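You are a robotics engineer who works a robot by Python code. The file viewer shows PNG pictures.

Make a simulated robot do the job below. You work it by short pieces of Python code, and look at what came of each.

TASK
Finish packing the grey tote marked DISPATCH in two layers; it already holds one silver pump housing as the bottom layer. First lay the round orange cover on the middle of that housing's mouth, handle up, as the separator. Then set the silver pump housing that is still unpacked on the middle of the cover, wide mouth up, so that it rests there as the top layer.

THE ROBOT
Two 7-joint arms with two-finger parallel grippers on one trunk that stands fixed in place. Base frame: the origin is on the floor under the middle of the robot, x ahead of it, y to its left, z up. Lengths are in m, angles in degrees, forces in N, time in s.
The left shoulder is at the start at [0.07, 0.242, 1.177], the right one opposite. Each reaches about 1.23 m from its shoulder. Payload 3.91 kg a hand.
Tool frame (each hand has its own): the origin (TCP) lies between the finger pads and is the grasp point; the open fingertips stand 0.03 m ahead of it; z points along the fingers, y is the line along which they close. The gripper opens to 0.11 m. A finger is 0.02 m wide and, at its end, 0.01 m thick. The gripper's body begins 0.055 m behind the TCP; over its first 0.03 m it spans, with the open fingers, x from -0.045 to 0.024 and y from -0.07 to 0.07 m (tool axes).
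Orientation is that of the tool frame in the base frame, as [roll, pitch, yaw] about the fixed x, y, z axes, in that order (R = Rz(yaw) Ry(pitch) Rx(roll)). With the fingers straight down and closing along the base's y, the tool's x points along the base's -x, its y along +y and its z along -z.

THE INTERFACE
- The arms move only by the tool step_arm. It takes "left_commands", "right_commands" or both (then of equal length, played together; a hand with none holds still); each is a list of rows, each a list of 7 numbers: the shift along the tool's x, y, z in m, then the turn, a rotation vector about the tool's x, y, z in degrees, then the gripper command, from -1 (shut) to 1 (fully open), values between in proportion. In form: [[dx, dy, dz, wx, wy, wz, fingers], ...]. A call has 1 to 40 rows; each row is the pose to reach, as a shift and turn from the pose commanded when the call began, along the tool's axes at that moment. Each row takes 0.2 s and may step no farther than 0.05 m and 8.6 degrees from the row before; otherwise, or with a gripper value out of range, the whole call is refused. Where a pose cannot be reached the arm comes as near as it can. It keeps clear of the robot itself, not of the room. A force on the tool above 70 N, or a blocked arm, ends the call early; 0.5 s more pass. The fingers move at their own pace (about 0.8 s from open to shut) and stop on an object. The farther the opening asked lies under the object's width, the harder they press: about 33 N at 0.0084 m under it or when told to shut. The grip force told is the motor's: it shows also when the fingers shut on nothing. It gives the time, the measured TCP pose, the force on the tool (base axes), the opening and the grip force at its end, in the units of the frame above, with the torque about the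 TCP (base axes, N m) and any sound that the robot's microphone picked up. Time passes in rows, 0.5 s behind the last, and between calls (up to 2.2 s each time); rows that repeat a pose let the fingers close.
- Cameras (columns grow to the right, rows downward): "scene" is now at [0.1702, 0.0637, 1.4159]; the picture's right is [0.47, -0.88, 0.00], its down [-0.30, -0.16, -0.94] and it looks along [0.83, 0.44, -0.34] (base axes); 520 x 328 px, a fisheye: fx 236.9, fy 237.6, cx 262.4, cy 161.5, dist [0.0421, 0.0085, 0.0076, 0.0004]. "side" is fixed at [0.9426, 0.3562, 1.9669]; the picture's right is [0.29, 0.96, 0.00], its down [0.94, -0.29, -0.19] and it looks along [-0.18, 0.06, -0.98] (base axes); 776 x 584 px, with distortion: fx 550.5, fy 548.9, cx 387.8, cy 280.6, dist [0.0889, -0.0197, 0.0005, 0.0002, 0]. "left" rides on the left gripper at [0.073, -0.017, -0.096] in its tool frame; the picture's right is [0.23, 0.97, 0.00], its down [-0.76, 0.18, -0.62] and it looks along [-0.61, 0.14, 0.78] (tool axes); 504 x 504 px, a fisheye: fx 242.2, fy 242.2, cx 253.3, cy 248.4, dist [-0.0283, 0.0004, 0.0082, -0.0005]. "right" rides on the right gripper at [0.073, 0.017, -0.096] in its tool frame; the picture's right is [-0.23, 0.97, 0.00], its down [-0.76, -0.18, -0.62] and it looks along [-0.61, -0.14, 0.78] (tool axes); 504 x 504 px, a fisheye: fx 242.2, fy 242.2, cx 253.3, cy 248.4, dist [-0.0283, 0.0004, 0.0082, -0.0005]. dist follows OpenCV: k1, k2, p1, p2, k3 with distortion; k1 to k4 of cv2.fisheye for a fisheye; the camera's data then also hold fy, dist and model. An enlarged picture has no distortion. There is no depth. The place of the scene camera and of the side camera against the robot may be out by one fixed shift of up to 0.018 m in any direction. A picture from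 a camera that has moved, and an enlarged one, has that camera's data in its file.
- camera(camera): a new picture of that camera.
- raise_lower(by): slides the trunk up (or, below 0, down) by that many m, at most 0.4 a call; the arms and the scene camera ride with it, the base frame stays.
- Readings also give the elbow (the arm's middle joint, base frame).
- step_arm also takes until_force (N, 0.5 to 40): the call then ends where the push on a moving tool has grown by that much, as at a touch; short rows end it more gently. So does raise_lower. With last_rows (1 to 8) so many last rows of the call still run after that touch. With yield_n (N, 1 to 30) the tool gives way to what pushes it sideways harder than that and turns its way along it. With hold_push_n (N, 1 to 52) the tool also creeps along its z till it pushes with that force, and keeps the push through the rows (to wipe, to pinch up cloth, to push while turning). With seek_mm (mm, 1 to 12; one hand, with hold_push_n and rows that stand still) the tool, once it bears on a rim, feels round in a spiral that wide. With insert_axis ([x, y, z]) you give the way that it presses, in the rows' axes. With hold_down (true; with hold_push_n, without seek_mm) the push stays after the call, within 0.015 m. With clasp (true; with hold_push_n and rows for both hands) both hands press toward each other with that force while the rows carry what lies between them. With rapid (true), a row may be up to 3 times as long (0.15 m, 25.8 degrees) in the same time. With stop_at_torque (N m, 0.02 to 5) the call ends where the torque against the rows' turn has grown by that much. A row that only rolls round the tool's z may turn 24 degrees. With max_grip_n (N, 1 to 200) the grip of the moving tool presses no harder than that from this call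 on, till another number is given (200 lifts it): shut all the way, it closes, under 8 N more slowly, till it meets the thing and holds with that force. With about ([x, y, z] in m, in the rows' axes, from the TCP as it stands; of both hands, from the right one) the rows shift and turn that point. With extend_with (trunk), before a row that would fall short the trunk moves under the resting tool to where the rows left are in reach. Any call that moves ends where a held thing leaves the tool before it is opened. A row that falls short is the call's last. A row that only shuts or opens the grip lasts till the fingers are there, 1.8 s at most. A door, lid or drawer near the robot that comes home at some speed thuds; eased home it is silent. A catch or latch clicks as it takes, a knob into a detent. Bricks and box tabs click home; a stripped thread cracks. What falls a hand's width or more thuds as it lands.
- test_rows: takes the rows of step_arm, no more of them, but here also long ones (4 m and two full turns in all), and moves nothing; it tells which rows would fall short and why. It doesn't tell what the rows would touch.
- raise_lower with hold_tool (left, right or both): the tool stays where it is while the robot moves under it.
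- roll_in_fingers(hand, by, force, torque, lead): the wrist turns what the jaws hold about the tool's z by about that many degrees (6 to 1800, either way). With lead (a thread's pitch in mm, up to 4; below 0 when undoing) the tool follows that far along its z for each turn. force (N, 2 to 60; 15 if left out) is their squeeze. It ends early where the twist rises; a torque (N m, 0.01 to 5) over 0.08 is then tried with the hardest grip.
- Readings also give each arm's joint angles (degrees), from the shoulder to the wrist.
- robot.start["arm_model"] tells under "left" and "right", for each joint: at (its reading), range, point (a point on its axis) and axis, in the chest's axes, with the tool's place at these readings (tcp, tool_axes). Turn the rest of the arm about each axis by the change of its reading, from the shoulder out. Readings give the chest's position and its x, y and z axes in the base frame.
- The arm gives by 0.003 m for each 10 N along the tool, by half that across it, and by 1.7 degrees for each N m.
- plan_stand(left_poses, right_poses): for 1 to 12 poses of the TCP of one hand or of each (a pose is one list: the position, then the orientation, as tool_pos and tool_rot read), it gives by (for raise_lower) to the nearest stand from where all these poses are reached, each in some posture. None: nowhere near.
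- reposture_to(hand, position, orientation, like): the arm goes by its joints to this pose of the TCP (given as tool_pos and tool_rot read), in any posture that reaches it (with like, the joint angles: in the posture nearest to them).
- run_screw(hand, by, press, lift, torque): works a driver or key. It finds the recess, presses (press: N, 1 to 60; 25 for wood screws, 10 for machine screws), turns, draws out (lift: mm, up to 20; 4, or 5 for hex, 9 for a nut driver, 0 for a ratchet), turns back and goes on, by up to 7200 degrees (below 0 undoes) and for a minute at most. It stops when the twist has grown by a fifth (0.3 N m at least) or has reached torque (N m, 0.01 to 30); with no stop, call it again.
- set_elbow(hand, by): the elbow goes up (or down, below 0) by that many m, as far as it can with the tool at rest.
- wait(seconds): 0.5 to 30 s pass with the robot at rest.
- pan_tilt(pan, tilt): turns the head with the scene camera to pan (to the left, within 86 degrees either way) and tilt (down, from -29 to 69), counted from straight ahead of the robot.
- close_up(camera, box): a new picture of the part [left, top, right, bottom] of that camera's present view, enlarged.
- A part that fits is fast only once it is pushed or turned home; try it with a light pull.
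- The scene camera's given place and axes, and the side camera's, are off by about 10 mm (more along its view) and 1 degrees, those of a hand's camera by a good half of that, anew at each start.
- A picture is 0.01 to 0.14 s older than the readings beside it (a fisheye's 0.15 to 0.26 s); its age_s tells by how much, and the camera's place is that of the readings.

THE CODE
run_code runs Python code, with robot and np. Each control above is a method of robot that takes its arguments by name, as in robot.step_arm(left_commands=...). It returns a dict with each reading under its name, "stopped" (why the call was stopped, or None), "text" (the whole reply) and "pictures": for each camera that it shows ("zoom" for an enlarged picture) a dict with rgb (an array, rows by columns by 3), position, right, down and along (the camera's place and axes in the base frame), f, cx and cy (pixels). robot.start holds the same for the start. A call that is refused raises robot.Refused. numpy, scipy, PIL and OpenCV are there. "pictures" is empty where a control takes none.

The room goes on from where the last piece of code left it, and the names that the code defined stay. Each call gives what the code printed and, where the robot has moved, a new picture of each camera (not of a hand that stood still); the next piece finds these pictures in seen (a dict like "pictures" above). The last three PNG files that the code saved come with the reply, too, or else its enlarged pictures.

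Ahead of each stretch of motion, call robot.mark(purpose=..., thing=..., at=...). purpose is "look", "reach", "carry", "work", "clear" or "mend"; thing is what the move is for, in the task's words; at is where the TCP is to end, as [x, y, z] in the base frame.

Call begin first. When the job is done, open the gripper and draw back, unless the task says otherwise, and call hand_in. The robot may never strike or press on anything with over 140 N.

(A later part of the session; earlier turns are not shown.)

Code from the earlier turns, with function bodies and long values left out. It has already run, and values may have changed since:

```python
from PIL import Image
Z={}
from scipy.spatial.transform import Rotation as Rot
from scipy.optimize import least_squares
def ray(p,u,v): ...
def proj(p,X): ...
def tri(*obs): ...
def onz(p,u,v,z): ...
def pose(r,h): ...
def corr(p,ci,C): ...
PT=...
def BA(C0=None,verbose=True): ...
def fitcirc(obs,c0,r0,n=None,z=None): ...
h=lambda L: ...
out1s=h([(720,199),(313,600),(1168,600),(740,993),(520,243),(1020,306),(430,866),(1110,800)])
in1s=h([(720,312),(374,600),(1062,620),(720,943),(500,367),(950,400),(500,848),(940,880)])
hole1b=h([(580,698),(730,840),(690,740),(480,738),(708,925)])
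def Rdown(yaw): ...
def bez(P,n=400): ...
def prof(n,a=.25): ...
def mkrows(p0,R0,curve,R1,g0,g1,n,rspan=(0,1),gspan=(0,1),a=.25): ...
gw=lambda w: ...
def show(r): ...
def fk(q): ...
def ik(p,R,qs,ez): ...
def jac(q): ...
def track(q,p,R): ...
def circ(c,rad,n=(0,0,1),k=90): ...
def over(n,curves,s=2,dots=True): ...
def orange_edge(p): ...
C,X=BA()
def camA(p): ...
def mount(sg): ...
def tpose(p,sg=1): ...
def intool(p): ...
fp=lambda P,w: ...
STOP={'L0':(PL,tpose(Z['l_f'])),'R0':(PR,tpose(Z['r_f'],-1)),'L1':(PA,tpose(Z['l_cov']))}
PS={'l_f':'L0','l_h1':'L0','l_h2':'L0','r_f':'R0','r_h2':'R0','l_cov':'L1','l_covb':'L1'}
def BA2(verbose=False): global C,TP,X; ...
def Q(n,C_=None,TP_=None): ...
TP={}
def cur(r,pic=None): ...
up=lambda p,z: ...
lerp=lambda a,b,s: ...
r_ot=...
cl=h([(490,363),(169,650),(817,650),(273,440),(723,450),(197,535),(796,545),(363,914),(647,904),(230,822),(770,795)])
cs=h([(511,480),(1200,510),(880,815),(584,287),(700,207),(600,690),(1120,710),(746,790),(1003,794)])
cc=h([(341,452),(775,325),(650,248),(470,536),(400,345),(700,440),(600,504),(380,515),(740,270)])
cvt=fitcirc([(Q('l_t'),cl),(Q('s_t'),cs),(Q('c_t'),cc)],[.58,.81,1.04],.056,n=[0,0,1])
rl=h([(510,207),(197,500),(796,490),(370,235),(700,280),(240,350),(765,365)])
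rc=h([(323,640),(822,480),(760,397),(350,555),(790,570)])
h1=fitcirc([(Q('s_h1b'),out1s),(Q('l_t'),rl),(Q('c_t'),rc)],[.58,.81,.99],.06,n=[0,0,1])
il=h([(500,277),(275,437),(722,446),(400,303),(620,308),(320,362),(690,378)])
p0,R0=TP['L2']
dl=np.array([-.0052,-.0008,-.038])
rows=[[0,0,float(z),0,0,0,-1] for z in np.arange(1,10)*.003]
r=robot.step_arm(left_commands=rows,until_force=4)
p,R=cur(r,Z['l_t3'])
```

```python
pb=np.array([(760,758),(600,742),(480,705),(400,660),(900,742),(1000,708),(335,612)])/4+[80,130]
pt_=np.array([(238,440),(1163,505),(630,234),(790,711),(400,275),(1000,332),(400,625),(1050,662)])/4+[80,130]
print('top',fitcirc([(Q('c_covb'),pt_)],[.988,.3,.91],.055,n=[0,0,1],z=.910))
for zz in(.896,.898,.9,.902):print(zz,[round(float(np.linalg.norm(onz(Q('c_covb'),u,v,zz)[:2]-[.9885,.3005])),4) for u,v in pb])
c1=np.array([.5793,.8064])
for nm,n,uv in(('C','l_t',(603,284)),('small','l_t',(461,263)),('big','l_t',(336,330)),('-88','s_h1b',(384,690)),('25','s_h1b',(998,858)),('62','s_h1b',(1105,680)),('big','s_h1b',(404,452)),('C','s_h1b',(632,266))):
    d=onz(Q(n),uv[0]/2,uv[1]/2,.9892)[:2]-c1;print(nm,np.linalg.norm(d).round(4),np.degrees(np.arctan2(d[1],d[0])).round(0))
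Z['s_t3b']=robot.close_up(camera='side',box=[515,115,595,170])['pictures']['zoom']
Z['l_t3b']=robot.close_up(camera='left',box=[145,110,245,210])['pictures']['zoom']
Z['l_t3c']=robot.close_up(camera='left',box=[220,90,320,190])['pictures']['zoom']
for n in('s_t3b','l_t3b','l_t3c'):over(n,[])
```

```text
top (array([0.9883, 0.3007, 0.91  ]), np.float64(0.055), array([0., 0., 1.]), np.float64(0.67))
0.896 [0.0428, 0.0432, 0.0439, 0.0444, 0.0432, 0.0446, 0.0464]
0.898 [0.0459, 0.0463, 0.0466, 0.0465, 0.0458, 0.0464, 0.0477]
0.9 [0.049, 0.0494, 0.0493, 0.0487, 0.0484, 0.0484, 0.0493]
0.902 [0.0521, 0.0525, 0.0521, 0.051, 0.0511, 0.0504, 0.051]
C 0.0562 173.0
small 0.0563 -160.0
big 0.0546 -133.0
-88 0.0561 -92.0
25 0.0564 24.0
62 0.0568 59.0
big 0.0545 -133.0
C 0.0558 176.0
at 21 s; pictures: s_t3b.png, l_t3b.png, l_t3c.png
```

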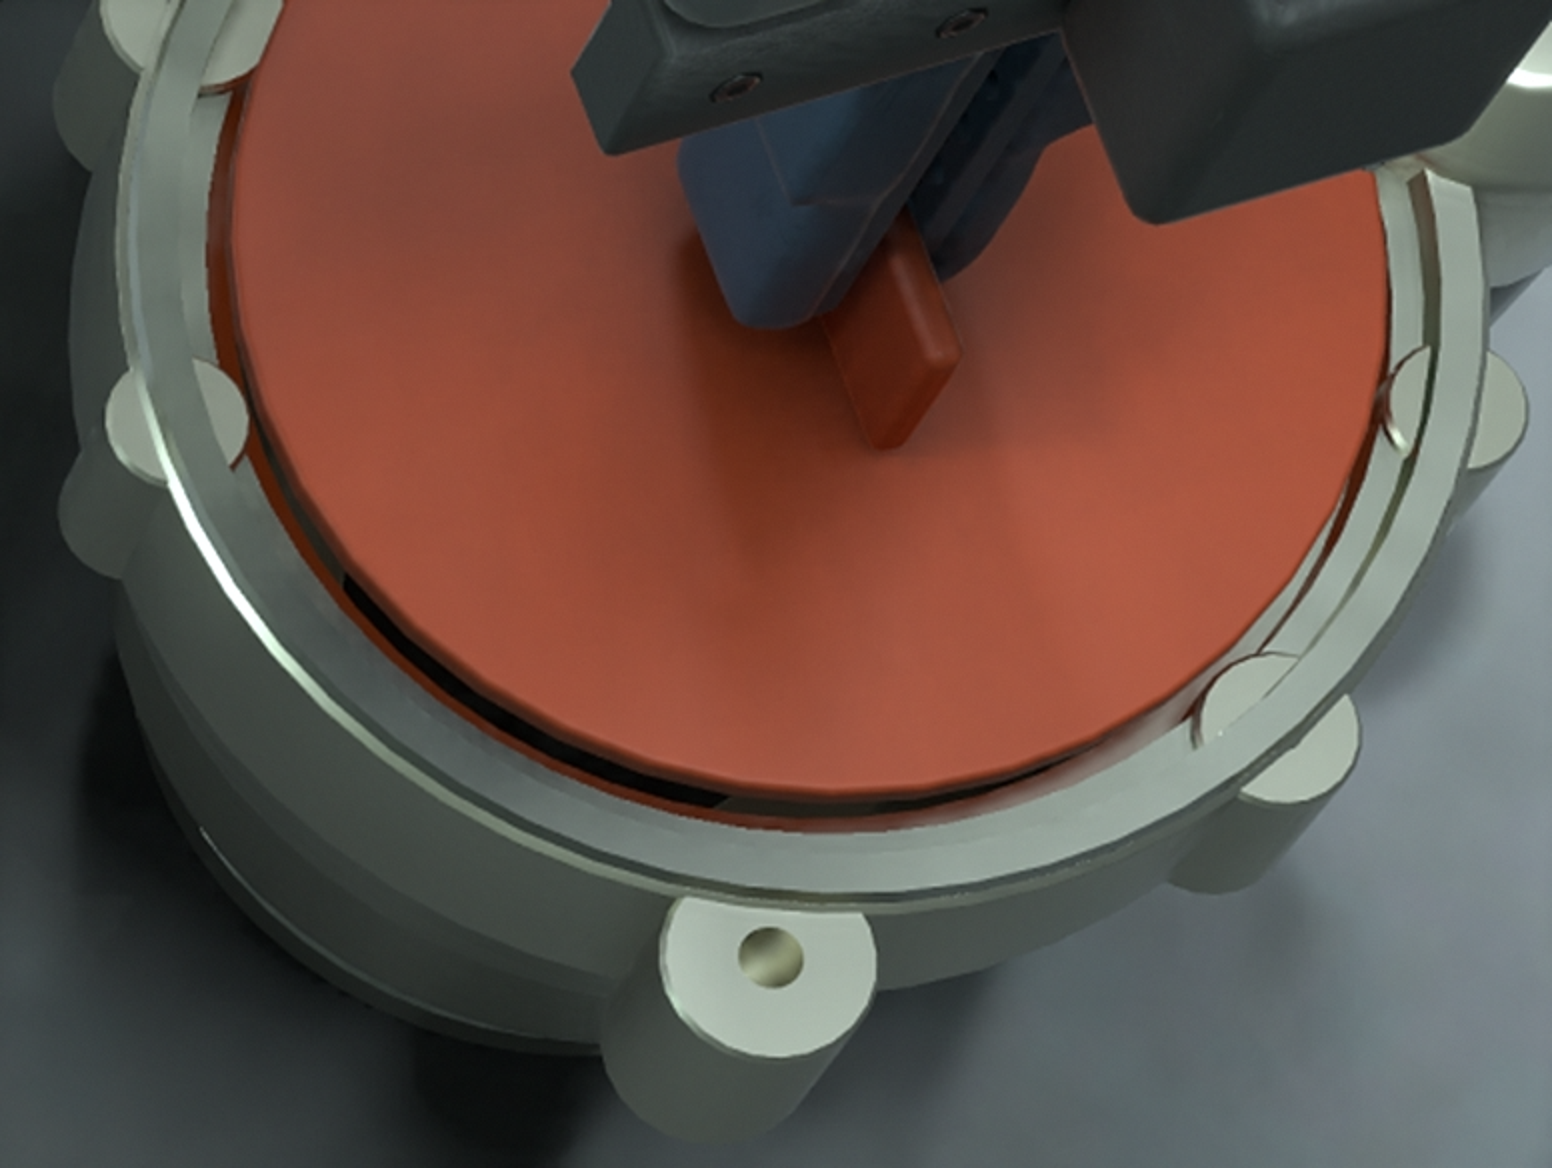

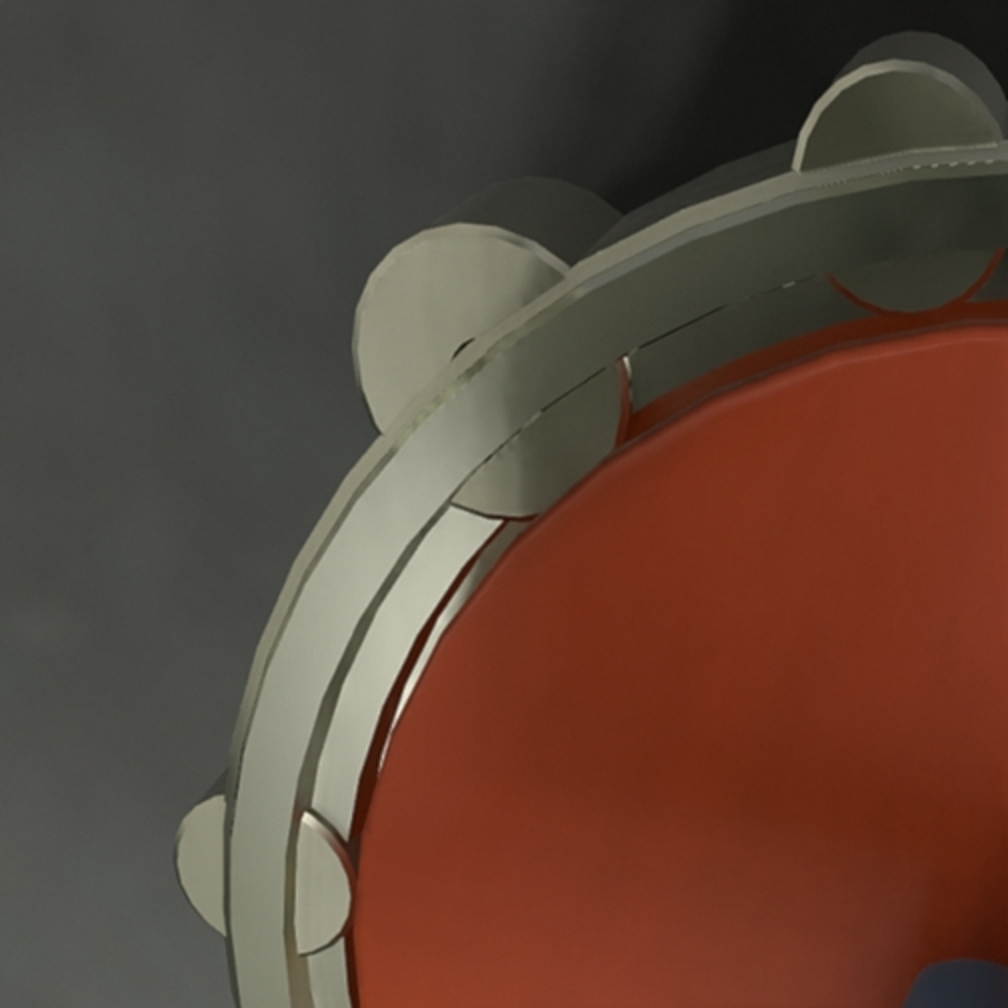

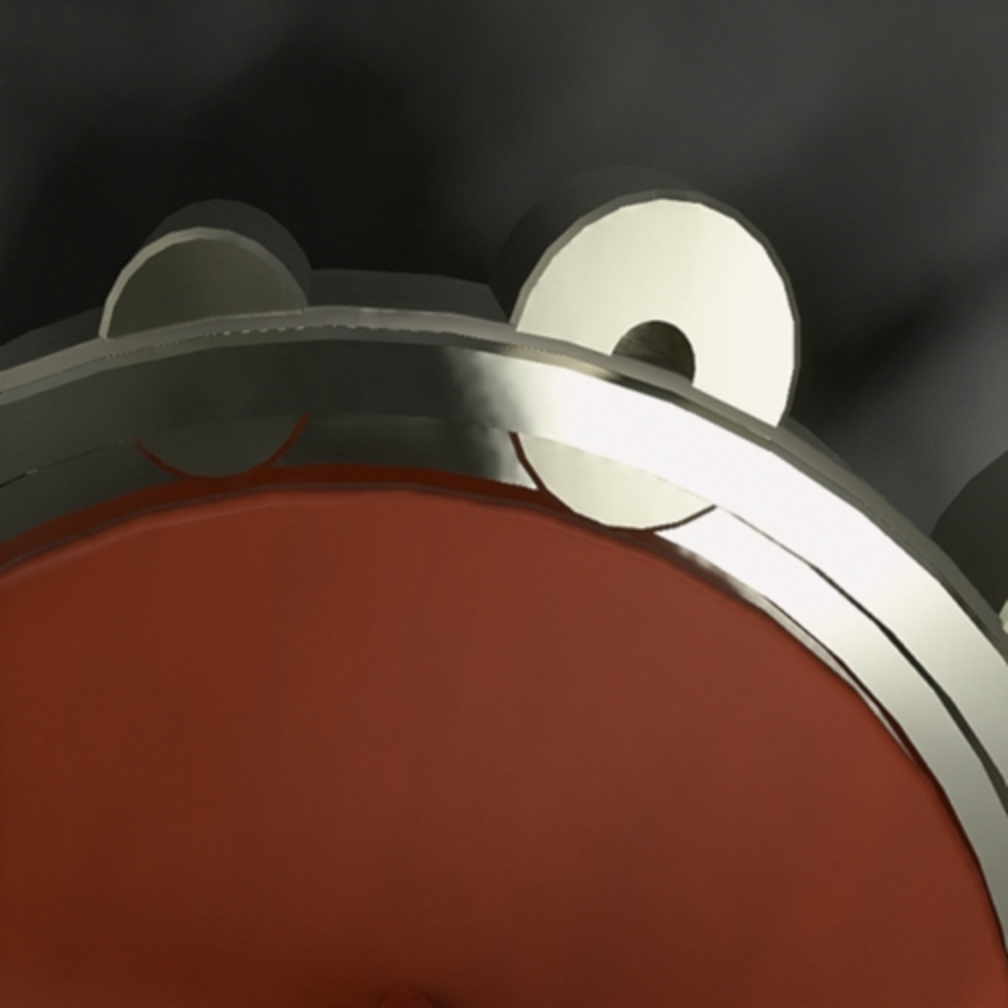

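```python
robot.mark(purpose='work',thing='round orange cover',at=[.5775,.8065,1.025])
r=robot.step_arm(left_commands=[[0,0,0,0,0,0,-1]]*5,hold_push_n=7);show(r);r_t4=r
Z['l_t4']=robot.close_up(camera='left',box=[140,90,380,310])['pictures']['zoom']
Z['s_t4']=robot.close_up(camera='side',box=[515,115,595,170])['pictures']['zoom']
p,R=cur(r,Z['l_t4']);print(p,tpose(Z['l_t4'])[0])
for n in('l_t4','s_t4'):over(n,[circ([.5793,.8064,p[2]-.034],.055)])
```

```text
stopped None
clock 22.5
left_tool_pos [0.5767, 0.8082, 1.0258]
left_tool_rot [-179.9, 0.0, 179.6]
left_wrist_force [2.7, -0.6, 7.1]
left_ft_torque [-0.21, 0.19, -0.02]
left_width 0.0029
left_finger_force 32.8
left_joint angles [25.8, 88.3, -49.7, 90.6, 88.0, -65.8, 1.6]
left_elbow [0.1097, 0.7803, 1.4275]
chest position [0.0113, 0.0051, 1.4561]
["left joints allow a turn about the tool's z of: [170.0, -170.0]"]
[0.57698    0.80732958 1.02564127] [0.57725999 0.80645915 1.02548254]
at 23 s; pictures: scene, side, l_t4.png, s_t4.png
```

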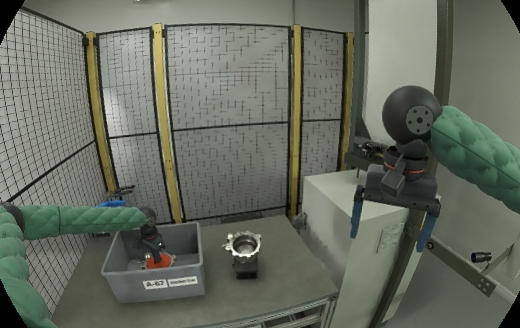

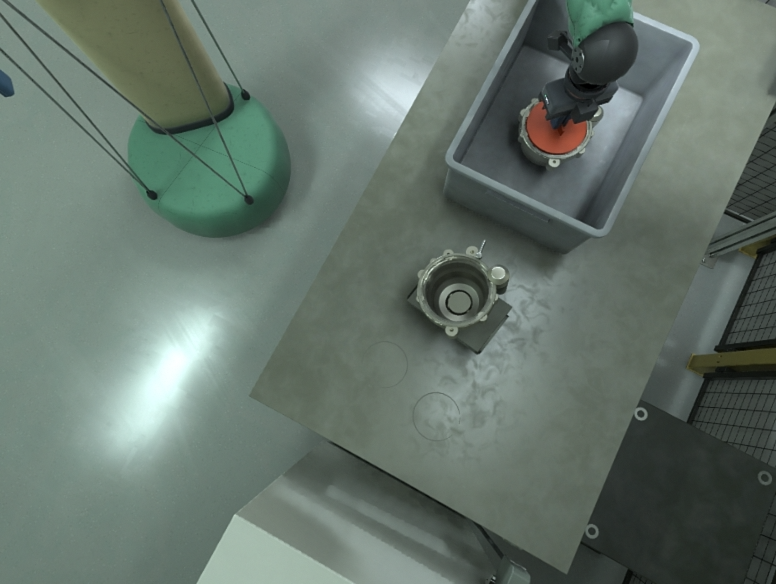

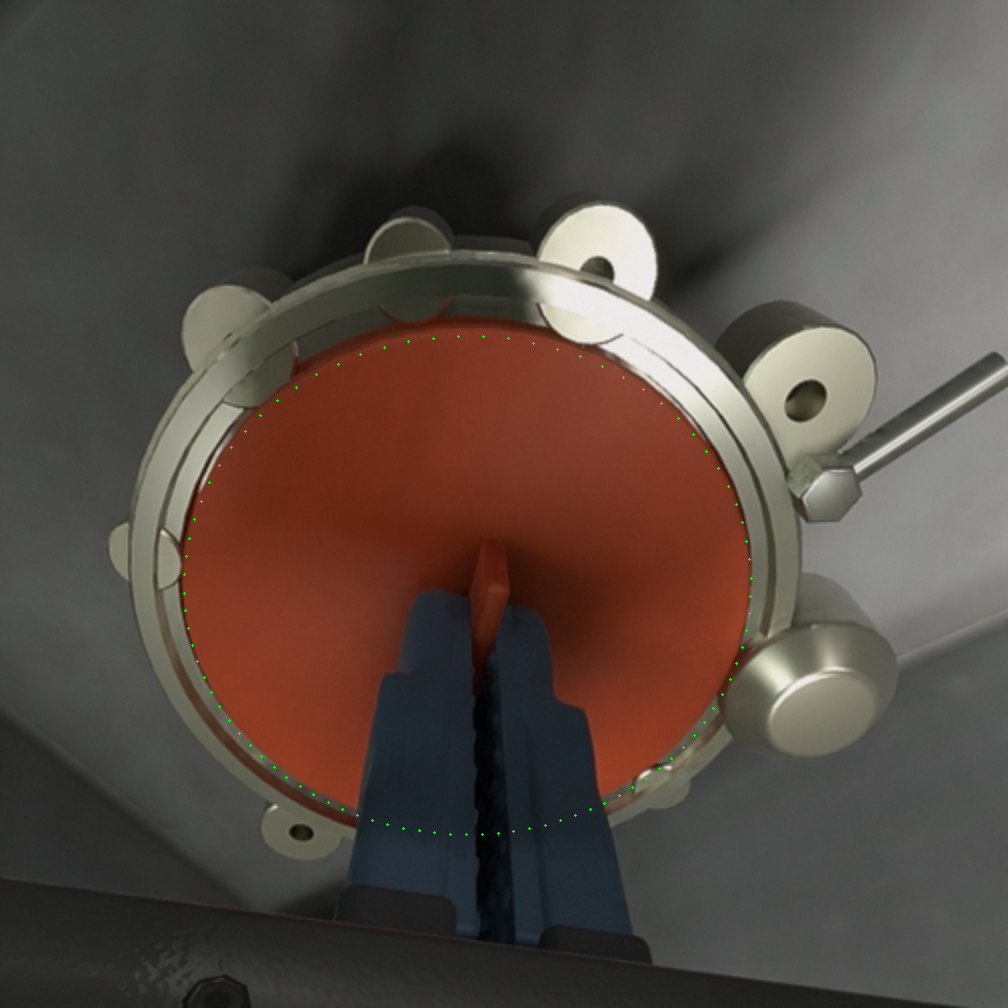

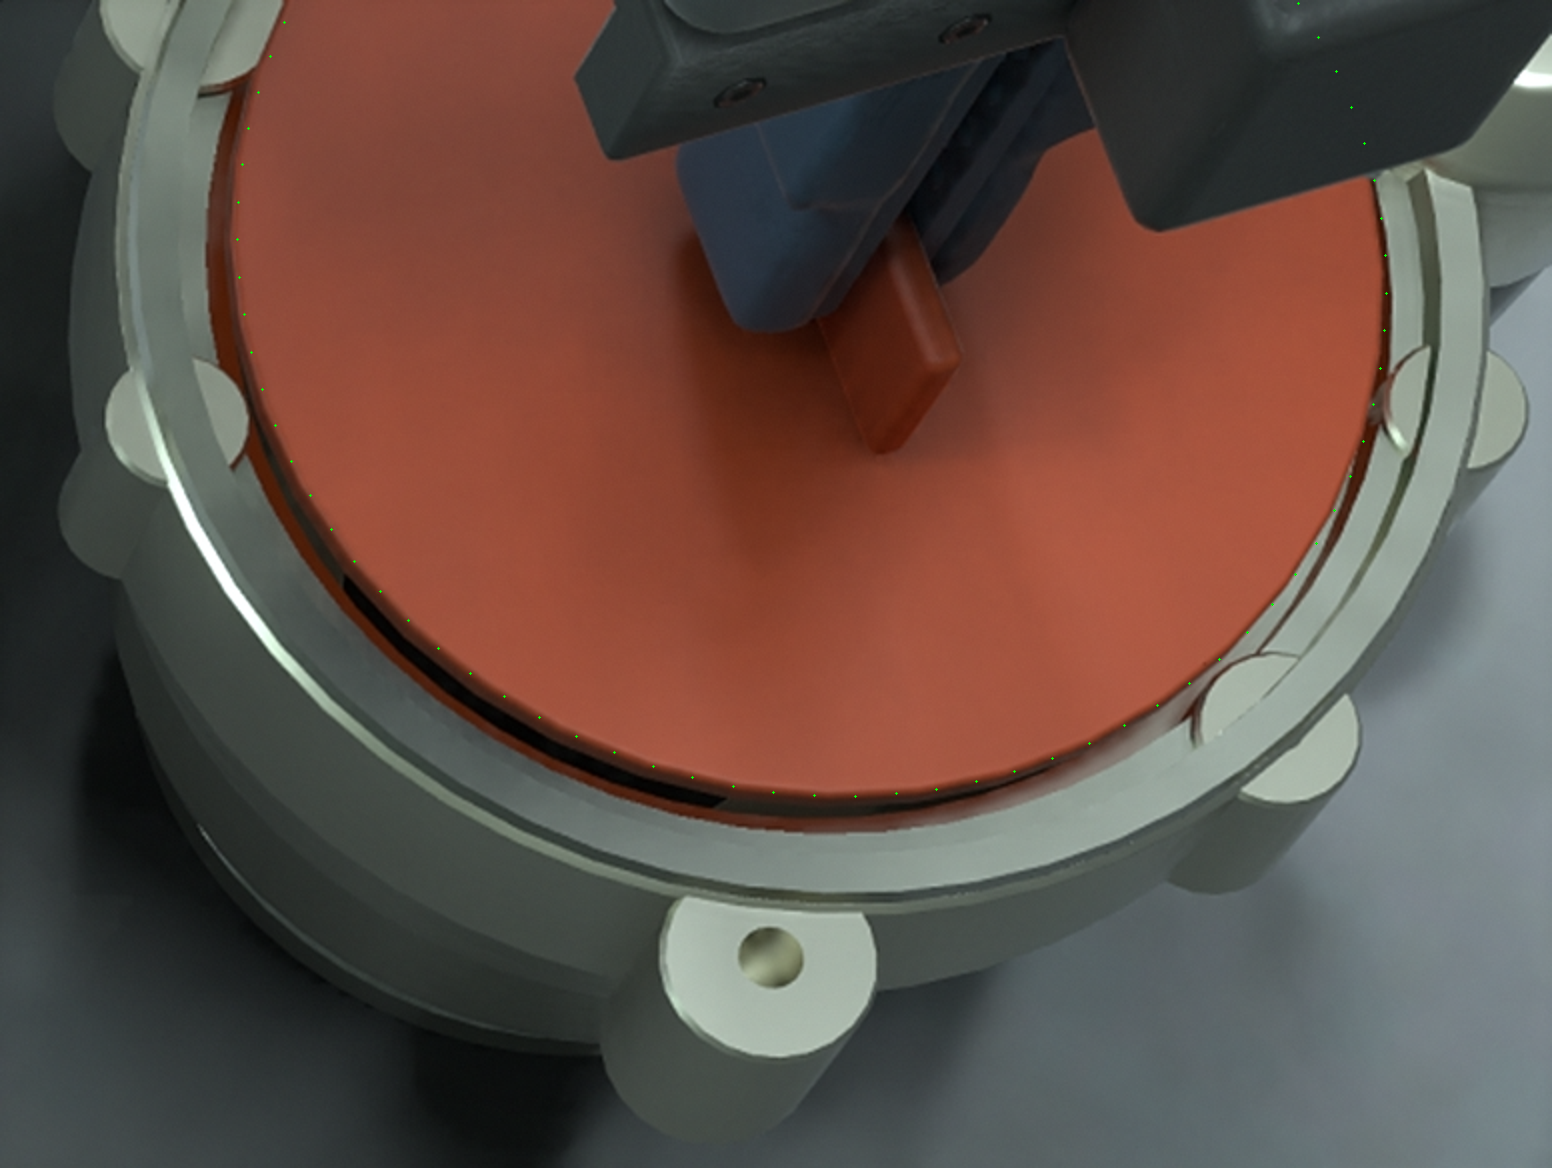

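```python
from scipy.ndimage import map_coordinates,gaussian_filter
def radial(n,c,z,r0,r1,q=None,nrm=(0,0,1),k=720,m=200):
    q=q or Q(n);t=np.linspace(-np.pi,np.pi,k,endpoint=False);rr=np.linspace(r0,r1,m)
    Rn=Rot.align_vectors([nrm],[[0,0,1]])[0].as_matrix()
    P=np.stack([np.outer(rr,np.cos(t)),np.outer(rr,np.sin(t)),np.zeros((m,k))],-1).reshape(-1,3)@Rn.T+[c[0],c[1],z]
    uv=proj(q,P);return np.stack([map_coordinates(q['rgb'][...,i].astype(float),[uv[:,1],uv[:,0]],order=1).reshape(m,k) for i in range(3)],-1).astype(np.uint8)
# hand camera pose from the housing's own features
def pnp(n,obs):
    q0=Q(n)
    def mk(x):
        q=dict(q0);Rr=Rot.from_rotvec(x[3:]).as_matrix();q['position']=q0['position']+x[:3]
        for k in('right','down','along'):q[k]=Rr@q0[k]
        return q
    s=least_squares(lambda x:np.r_[np.concatenate([proj(mk(x),X[k])[0]-uv for k,uv in obs.items()]),x[3:]/np.radians(.15)],np.zeros(6),x_scale=.01)
    print('pnp',s.x.round(4),s.fun.round(1));return mk(s.x)
q4=pnp('l_t4',{'1A':(150.5,416),'1B':(402.8,200.2),'1C':(298.3,135.5),'1hex':(415.8,247.8)})
ims=[radial('l_t4',c1,.9904,.048,.068,q4),radial('l_t4',c1,.992,.048,.068,q4),radial('s_t4',c1,.992,.048,.068),radial('s_h1b',c1,.9892,.048,.068),radial('l_t',c1,.9892,.048,.068)]
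for im in ims:im[70,::6]=(0,255,0);im[120,::6]=(0,255,255);im[:6,::60]=(255,0,0)
Image.fromarray(np.vstack(ims)).resize((1440,1000),Image.NEAREST).save('unw.png')
```

```text
pnp [ 0.0002  0.0003  0.0002 -0.0003 -0.0004  0.0001] [-0.1  0.4  0.4 -0.4  0.3  0.3 -0.7 -0.1 -0.1 -0.1  0.1]
at 23 s; pictures: unw.png
```

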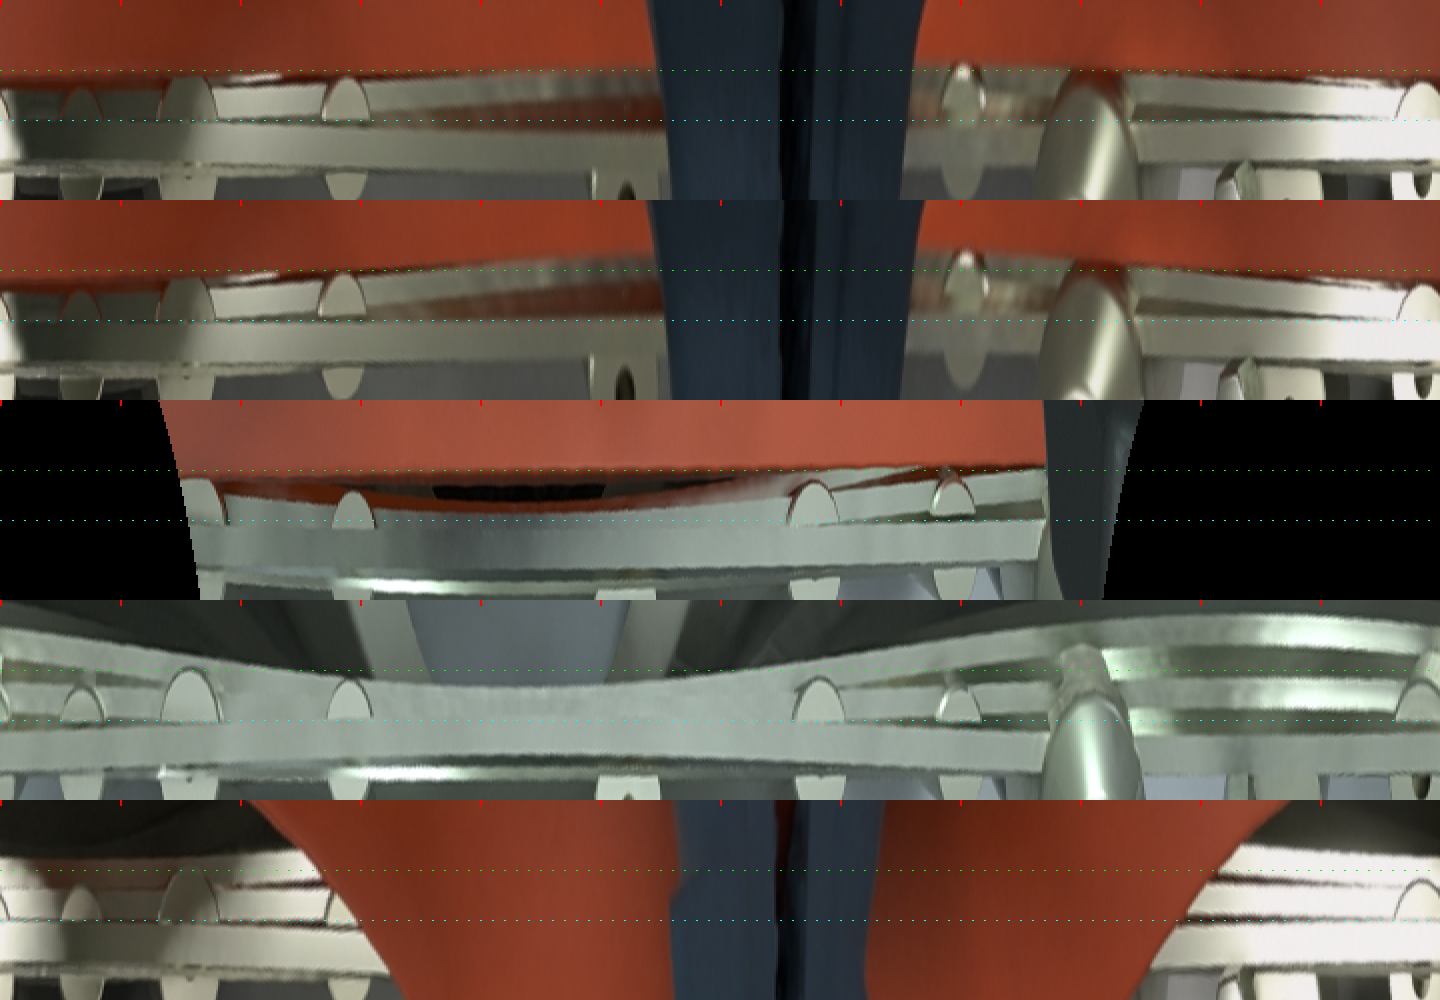

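```python
robot.mark(purpose='work',thing='round orange cover',at=[.5788,.8075,1.019])
d=np.array([-.0018,.0007,0,0,0,0])
rows=[[float(x) for x in np.r_[d*s,-1]] for s in(.3,.6,.85,1,1,1,1,1,1)]
r=robot.step_arm(left_commands=rows,hold_push_n=4);show(r);r_t5=r
Z['l_t5']=robot.close_up(camera='left',box=[140,90,380,310])['pictures']['zoom']
Z['s_t5']=robot.close_up(camera='side',box=[515,115,595,170])['pictures']['zoom']
Z['c_t5']=robot.close_up(camera='scene',box=[130,230,185,285])['pictures']['zoom']
p,R=cur(r,Z['l_t5']);print(p,tpose(Z['l_t5'])[0])
for n in('l_t5','s_t5','c_t5'):over(n,[circ([.5793,.8064,p[2]-.034],.055)])
```

```text
stopped None
clock 24.5
left_tool_pos [0.5776, 0.8074, 1.0236]
left_tool_rot [179.9, 0.1, 179.6]
left_wrist_force [-1.4, -2.6, 2.2]
left_ft_torque [-0.01, 0.01, 0.0]
left_width 0.0029
left_finger_force 33.0
left_joint angles [25.7, 88.1, -49.7, 90.6, 87.5, -65.5, 1.9]
left_elbow [0.113, 0.7826, 1.4279]
chest position [0.0111, 0.0055, 1.456]
["left joints allow a turn about the tool's z of: [170.0, -170.0]"]
[0.57821728 0.80728249 1.02311318] [0.57883456 0.80716498 1.02262637]
at 25 s; pictures: scene, side, l_t5.png, s_t5.png, c_t5.png
```

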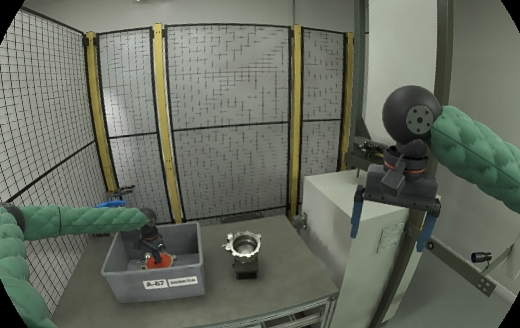

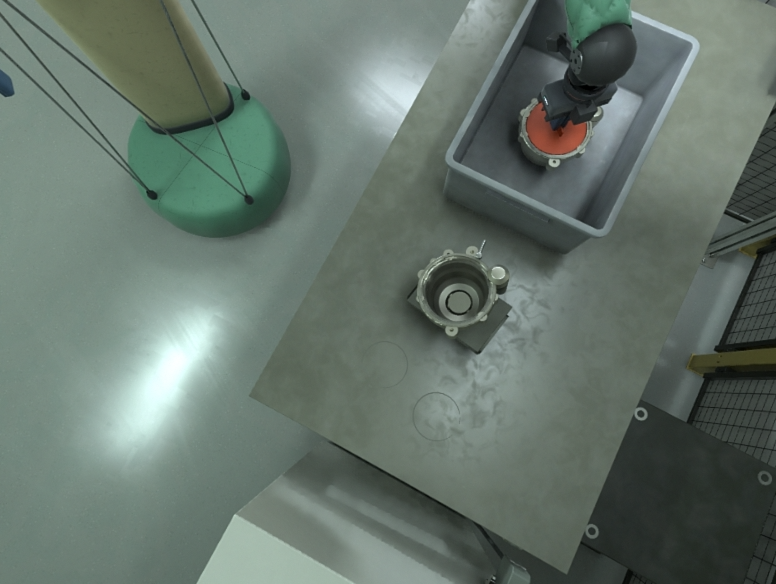

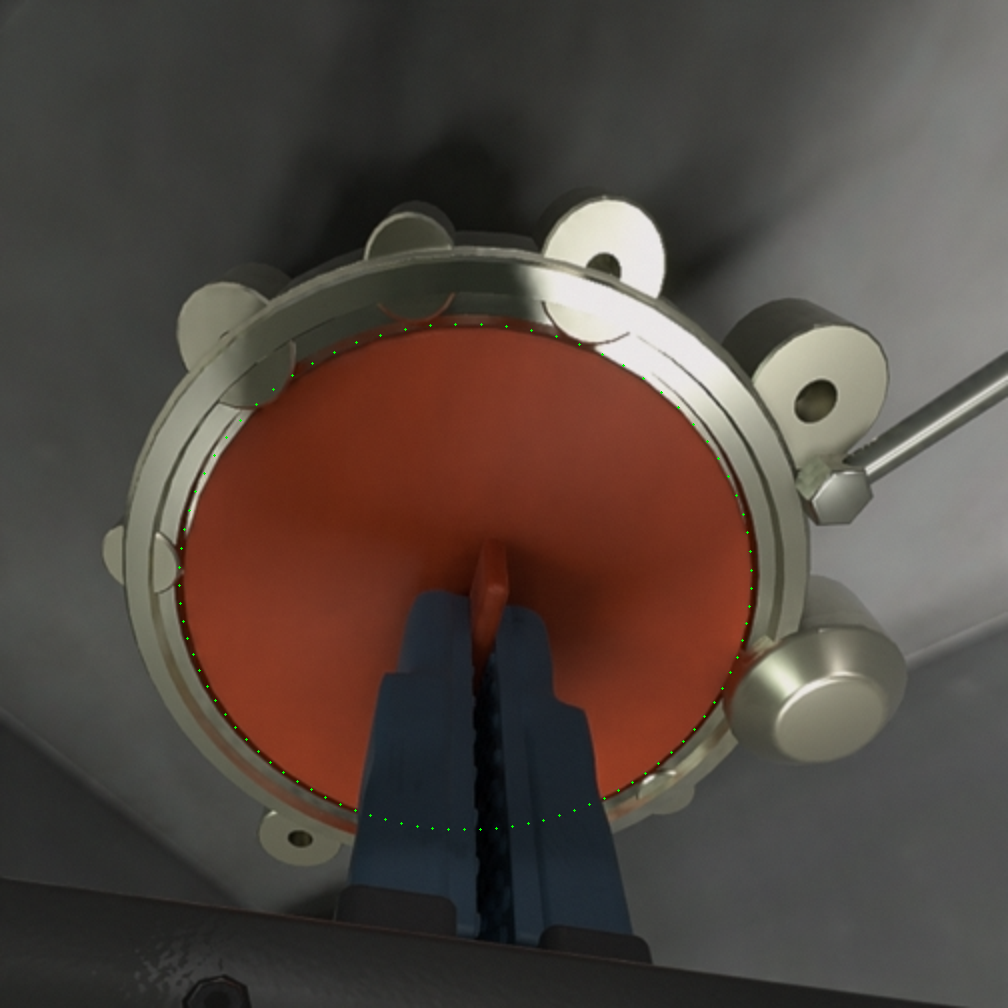

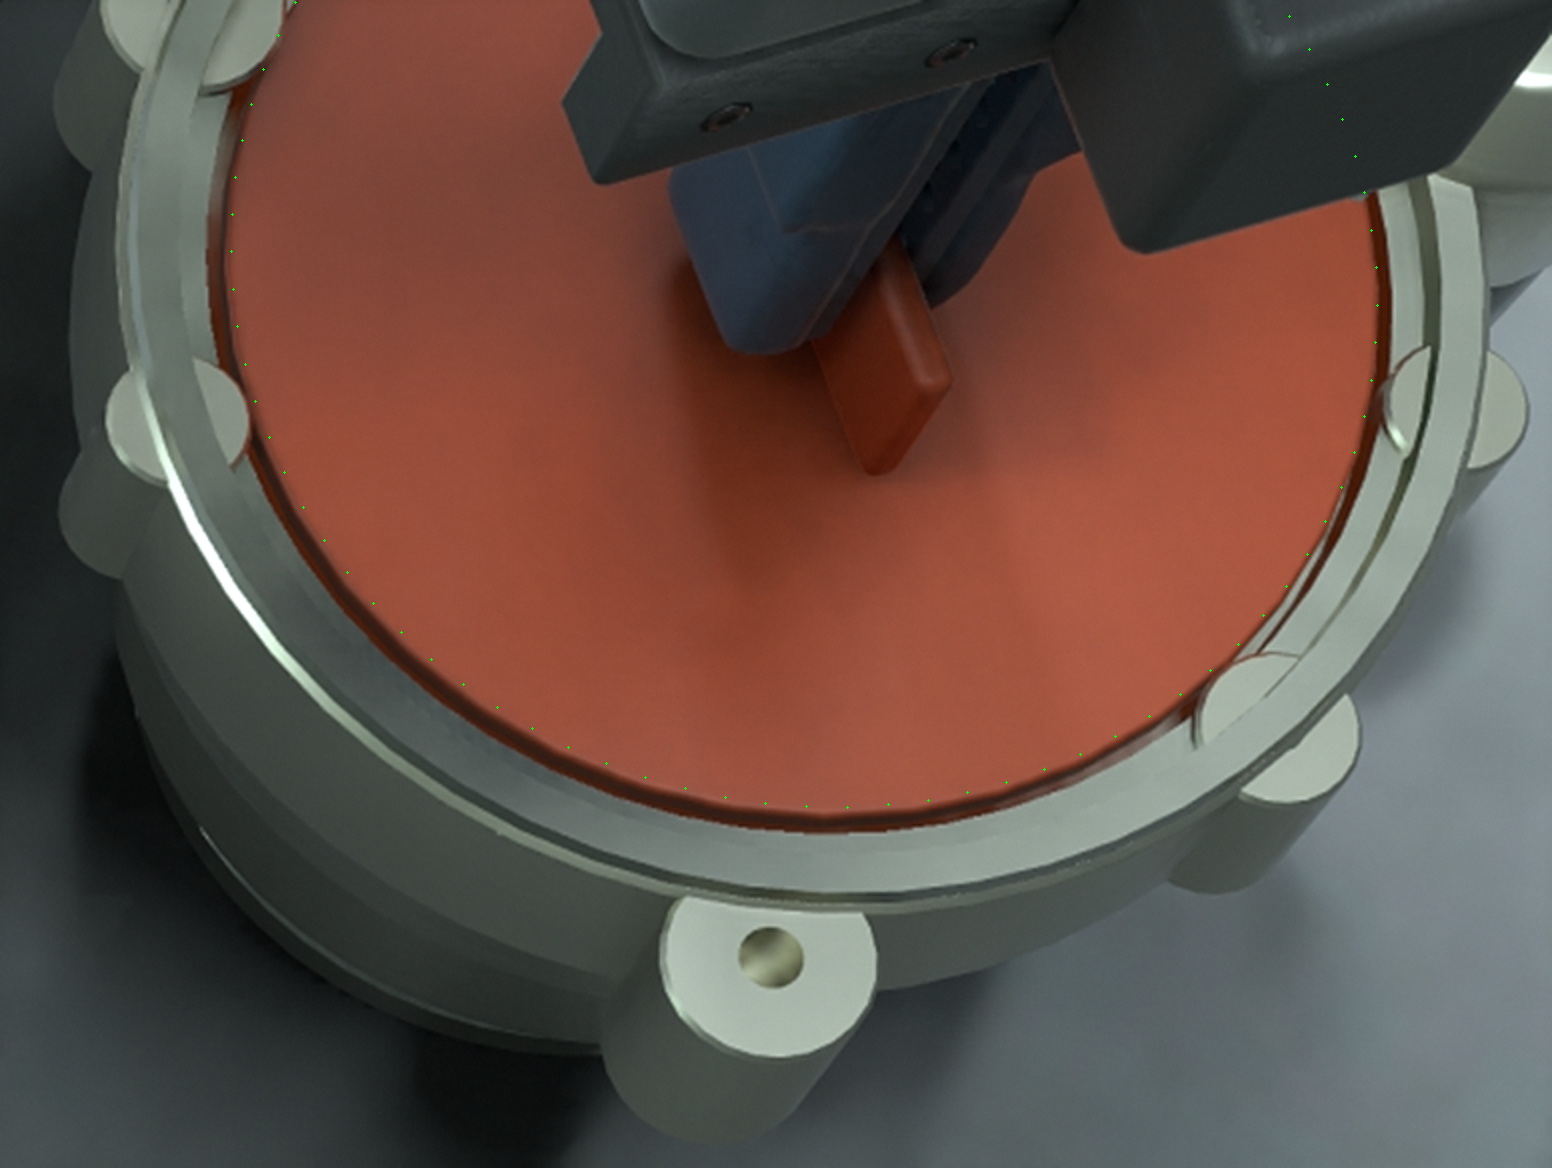

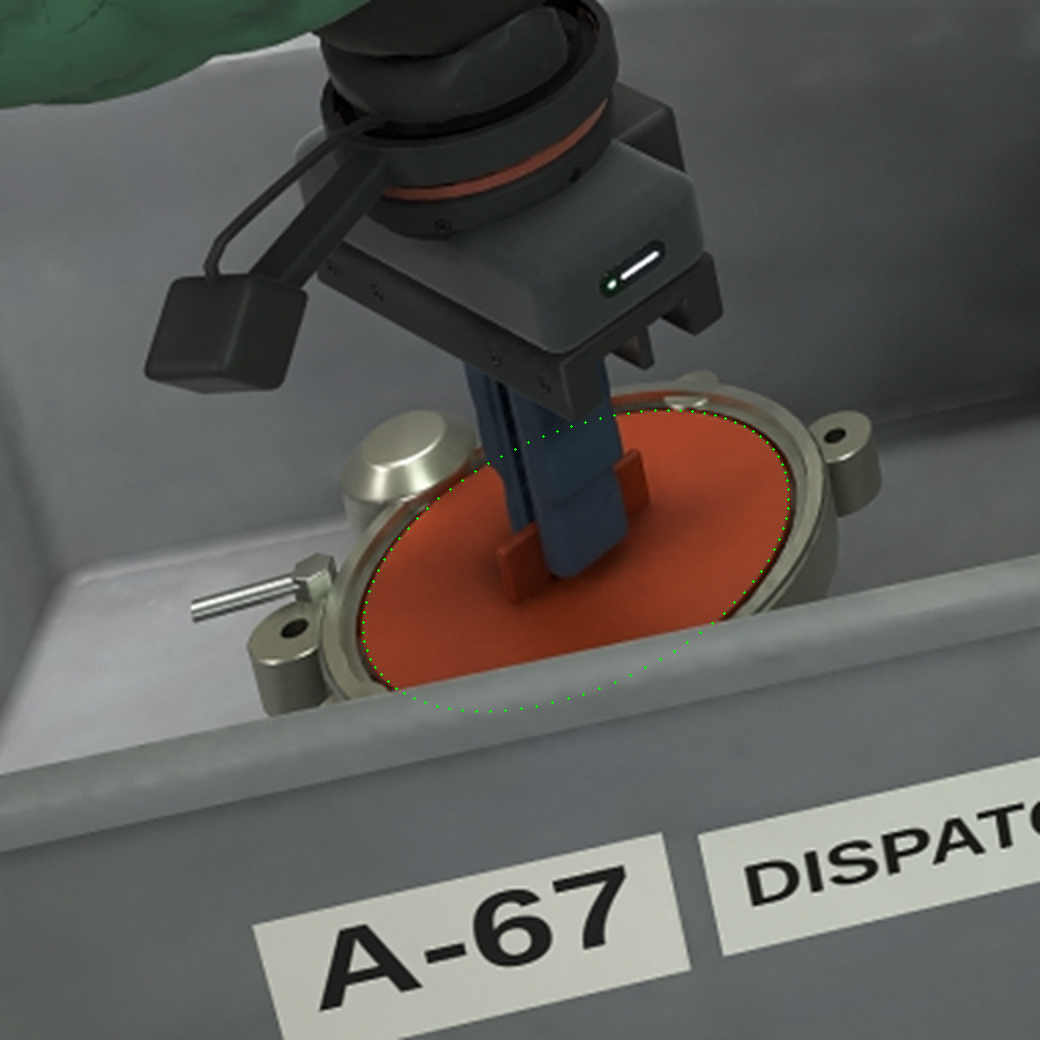

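```python
robot.mark(purpose='work',thing='round orange cover',at=[.5782,.807,1.019])
r=robot.step_arm(left_commands=[[0,-.0003,0,0,0,0,-1]]*7,hold_push_n=8);show(r);r_t6=r
Z['l_t6']=robot.close_up(camera='left',box=[140,90,380,310])['pictures']['zoom']
Z['s_t6']=robot.close_up(camera='side',box=[515,115,595,170])['pictures']['zoom']
Z['c_t6']=robot.close_up(camera='scene',box=[130,230,185,285])['pictures']['zoom']
p,R=cur(r,Z['l_t6']);print(p,tpose(Z['l_t6'])[0])
for n in('l_t6','s_t6','c_t6'):over(n,[circ([.5797,.8064,p[2]-.034],.055)])
```

```text
stopped None
clock 26.1
left_tool_pos [0.5791, 0.806, 1.021]
left_tool_rot [179.9, 0.1, 179.6]
left_wrist_force [-1.9, -2.0, 8.4]
left_ft_torque [0.01, 0.02, -0.02]
left_width 0.0029
left_finger_force 33.2
left_joint angles [25.6, 87.9, -49.7, 90.3, 87.4, -65.5, 1.8]
left_elbow [0.1115, 0.7846, 1.4199]
chest position [0.0093, 0.0045, 1.4573]
["left joints allow a turn about the tool's z of: [170.0, -170.0]"]
[0.57816046 0.80596543 1.02106052] [0.57722093 0.80593087 1.02112105]
at 26 s; pictures: scene, side, l_t6.png, s_t6.png, c_t6.png
```

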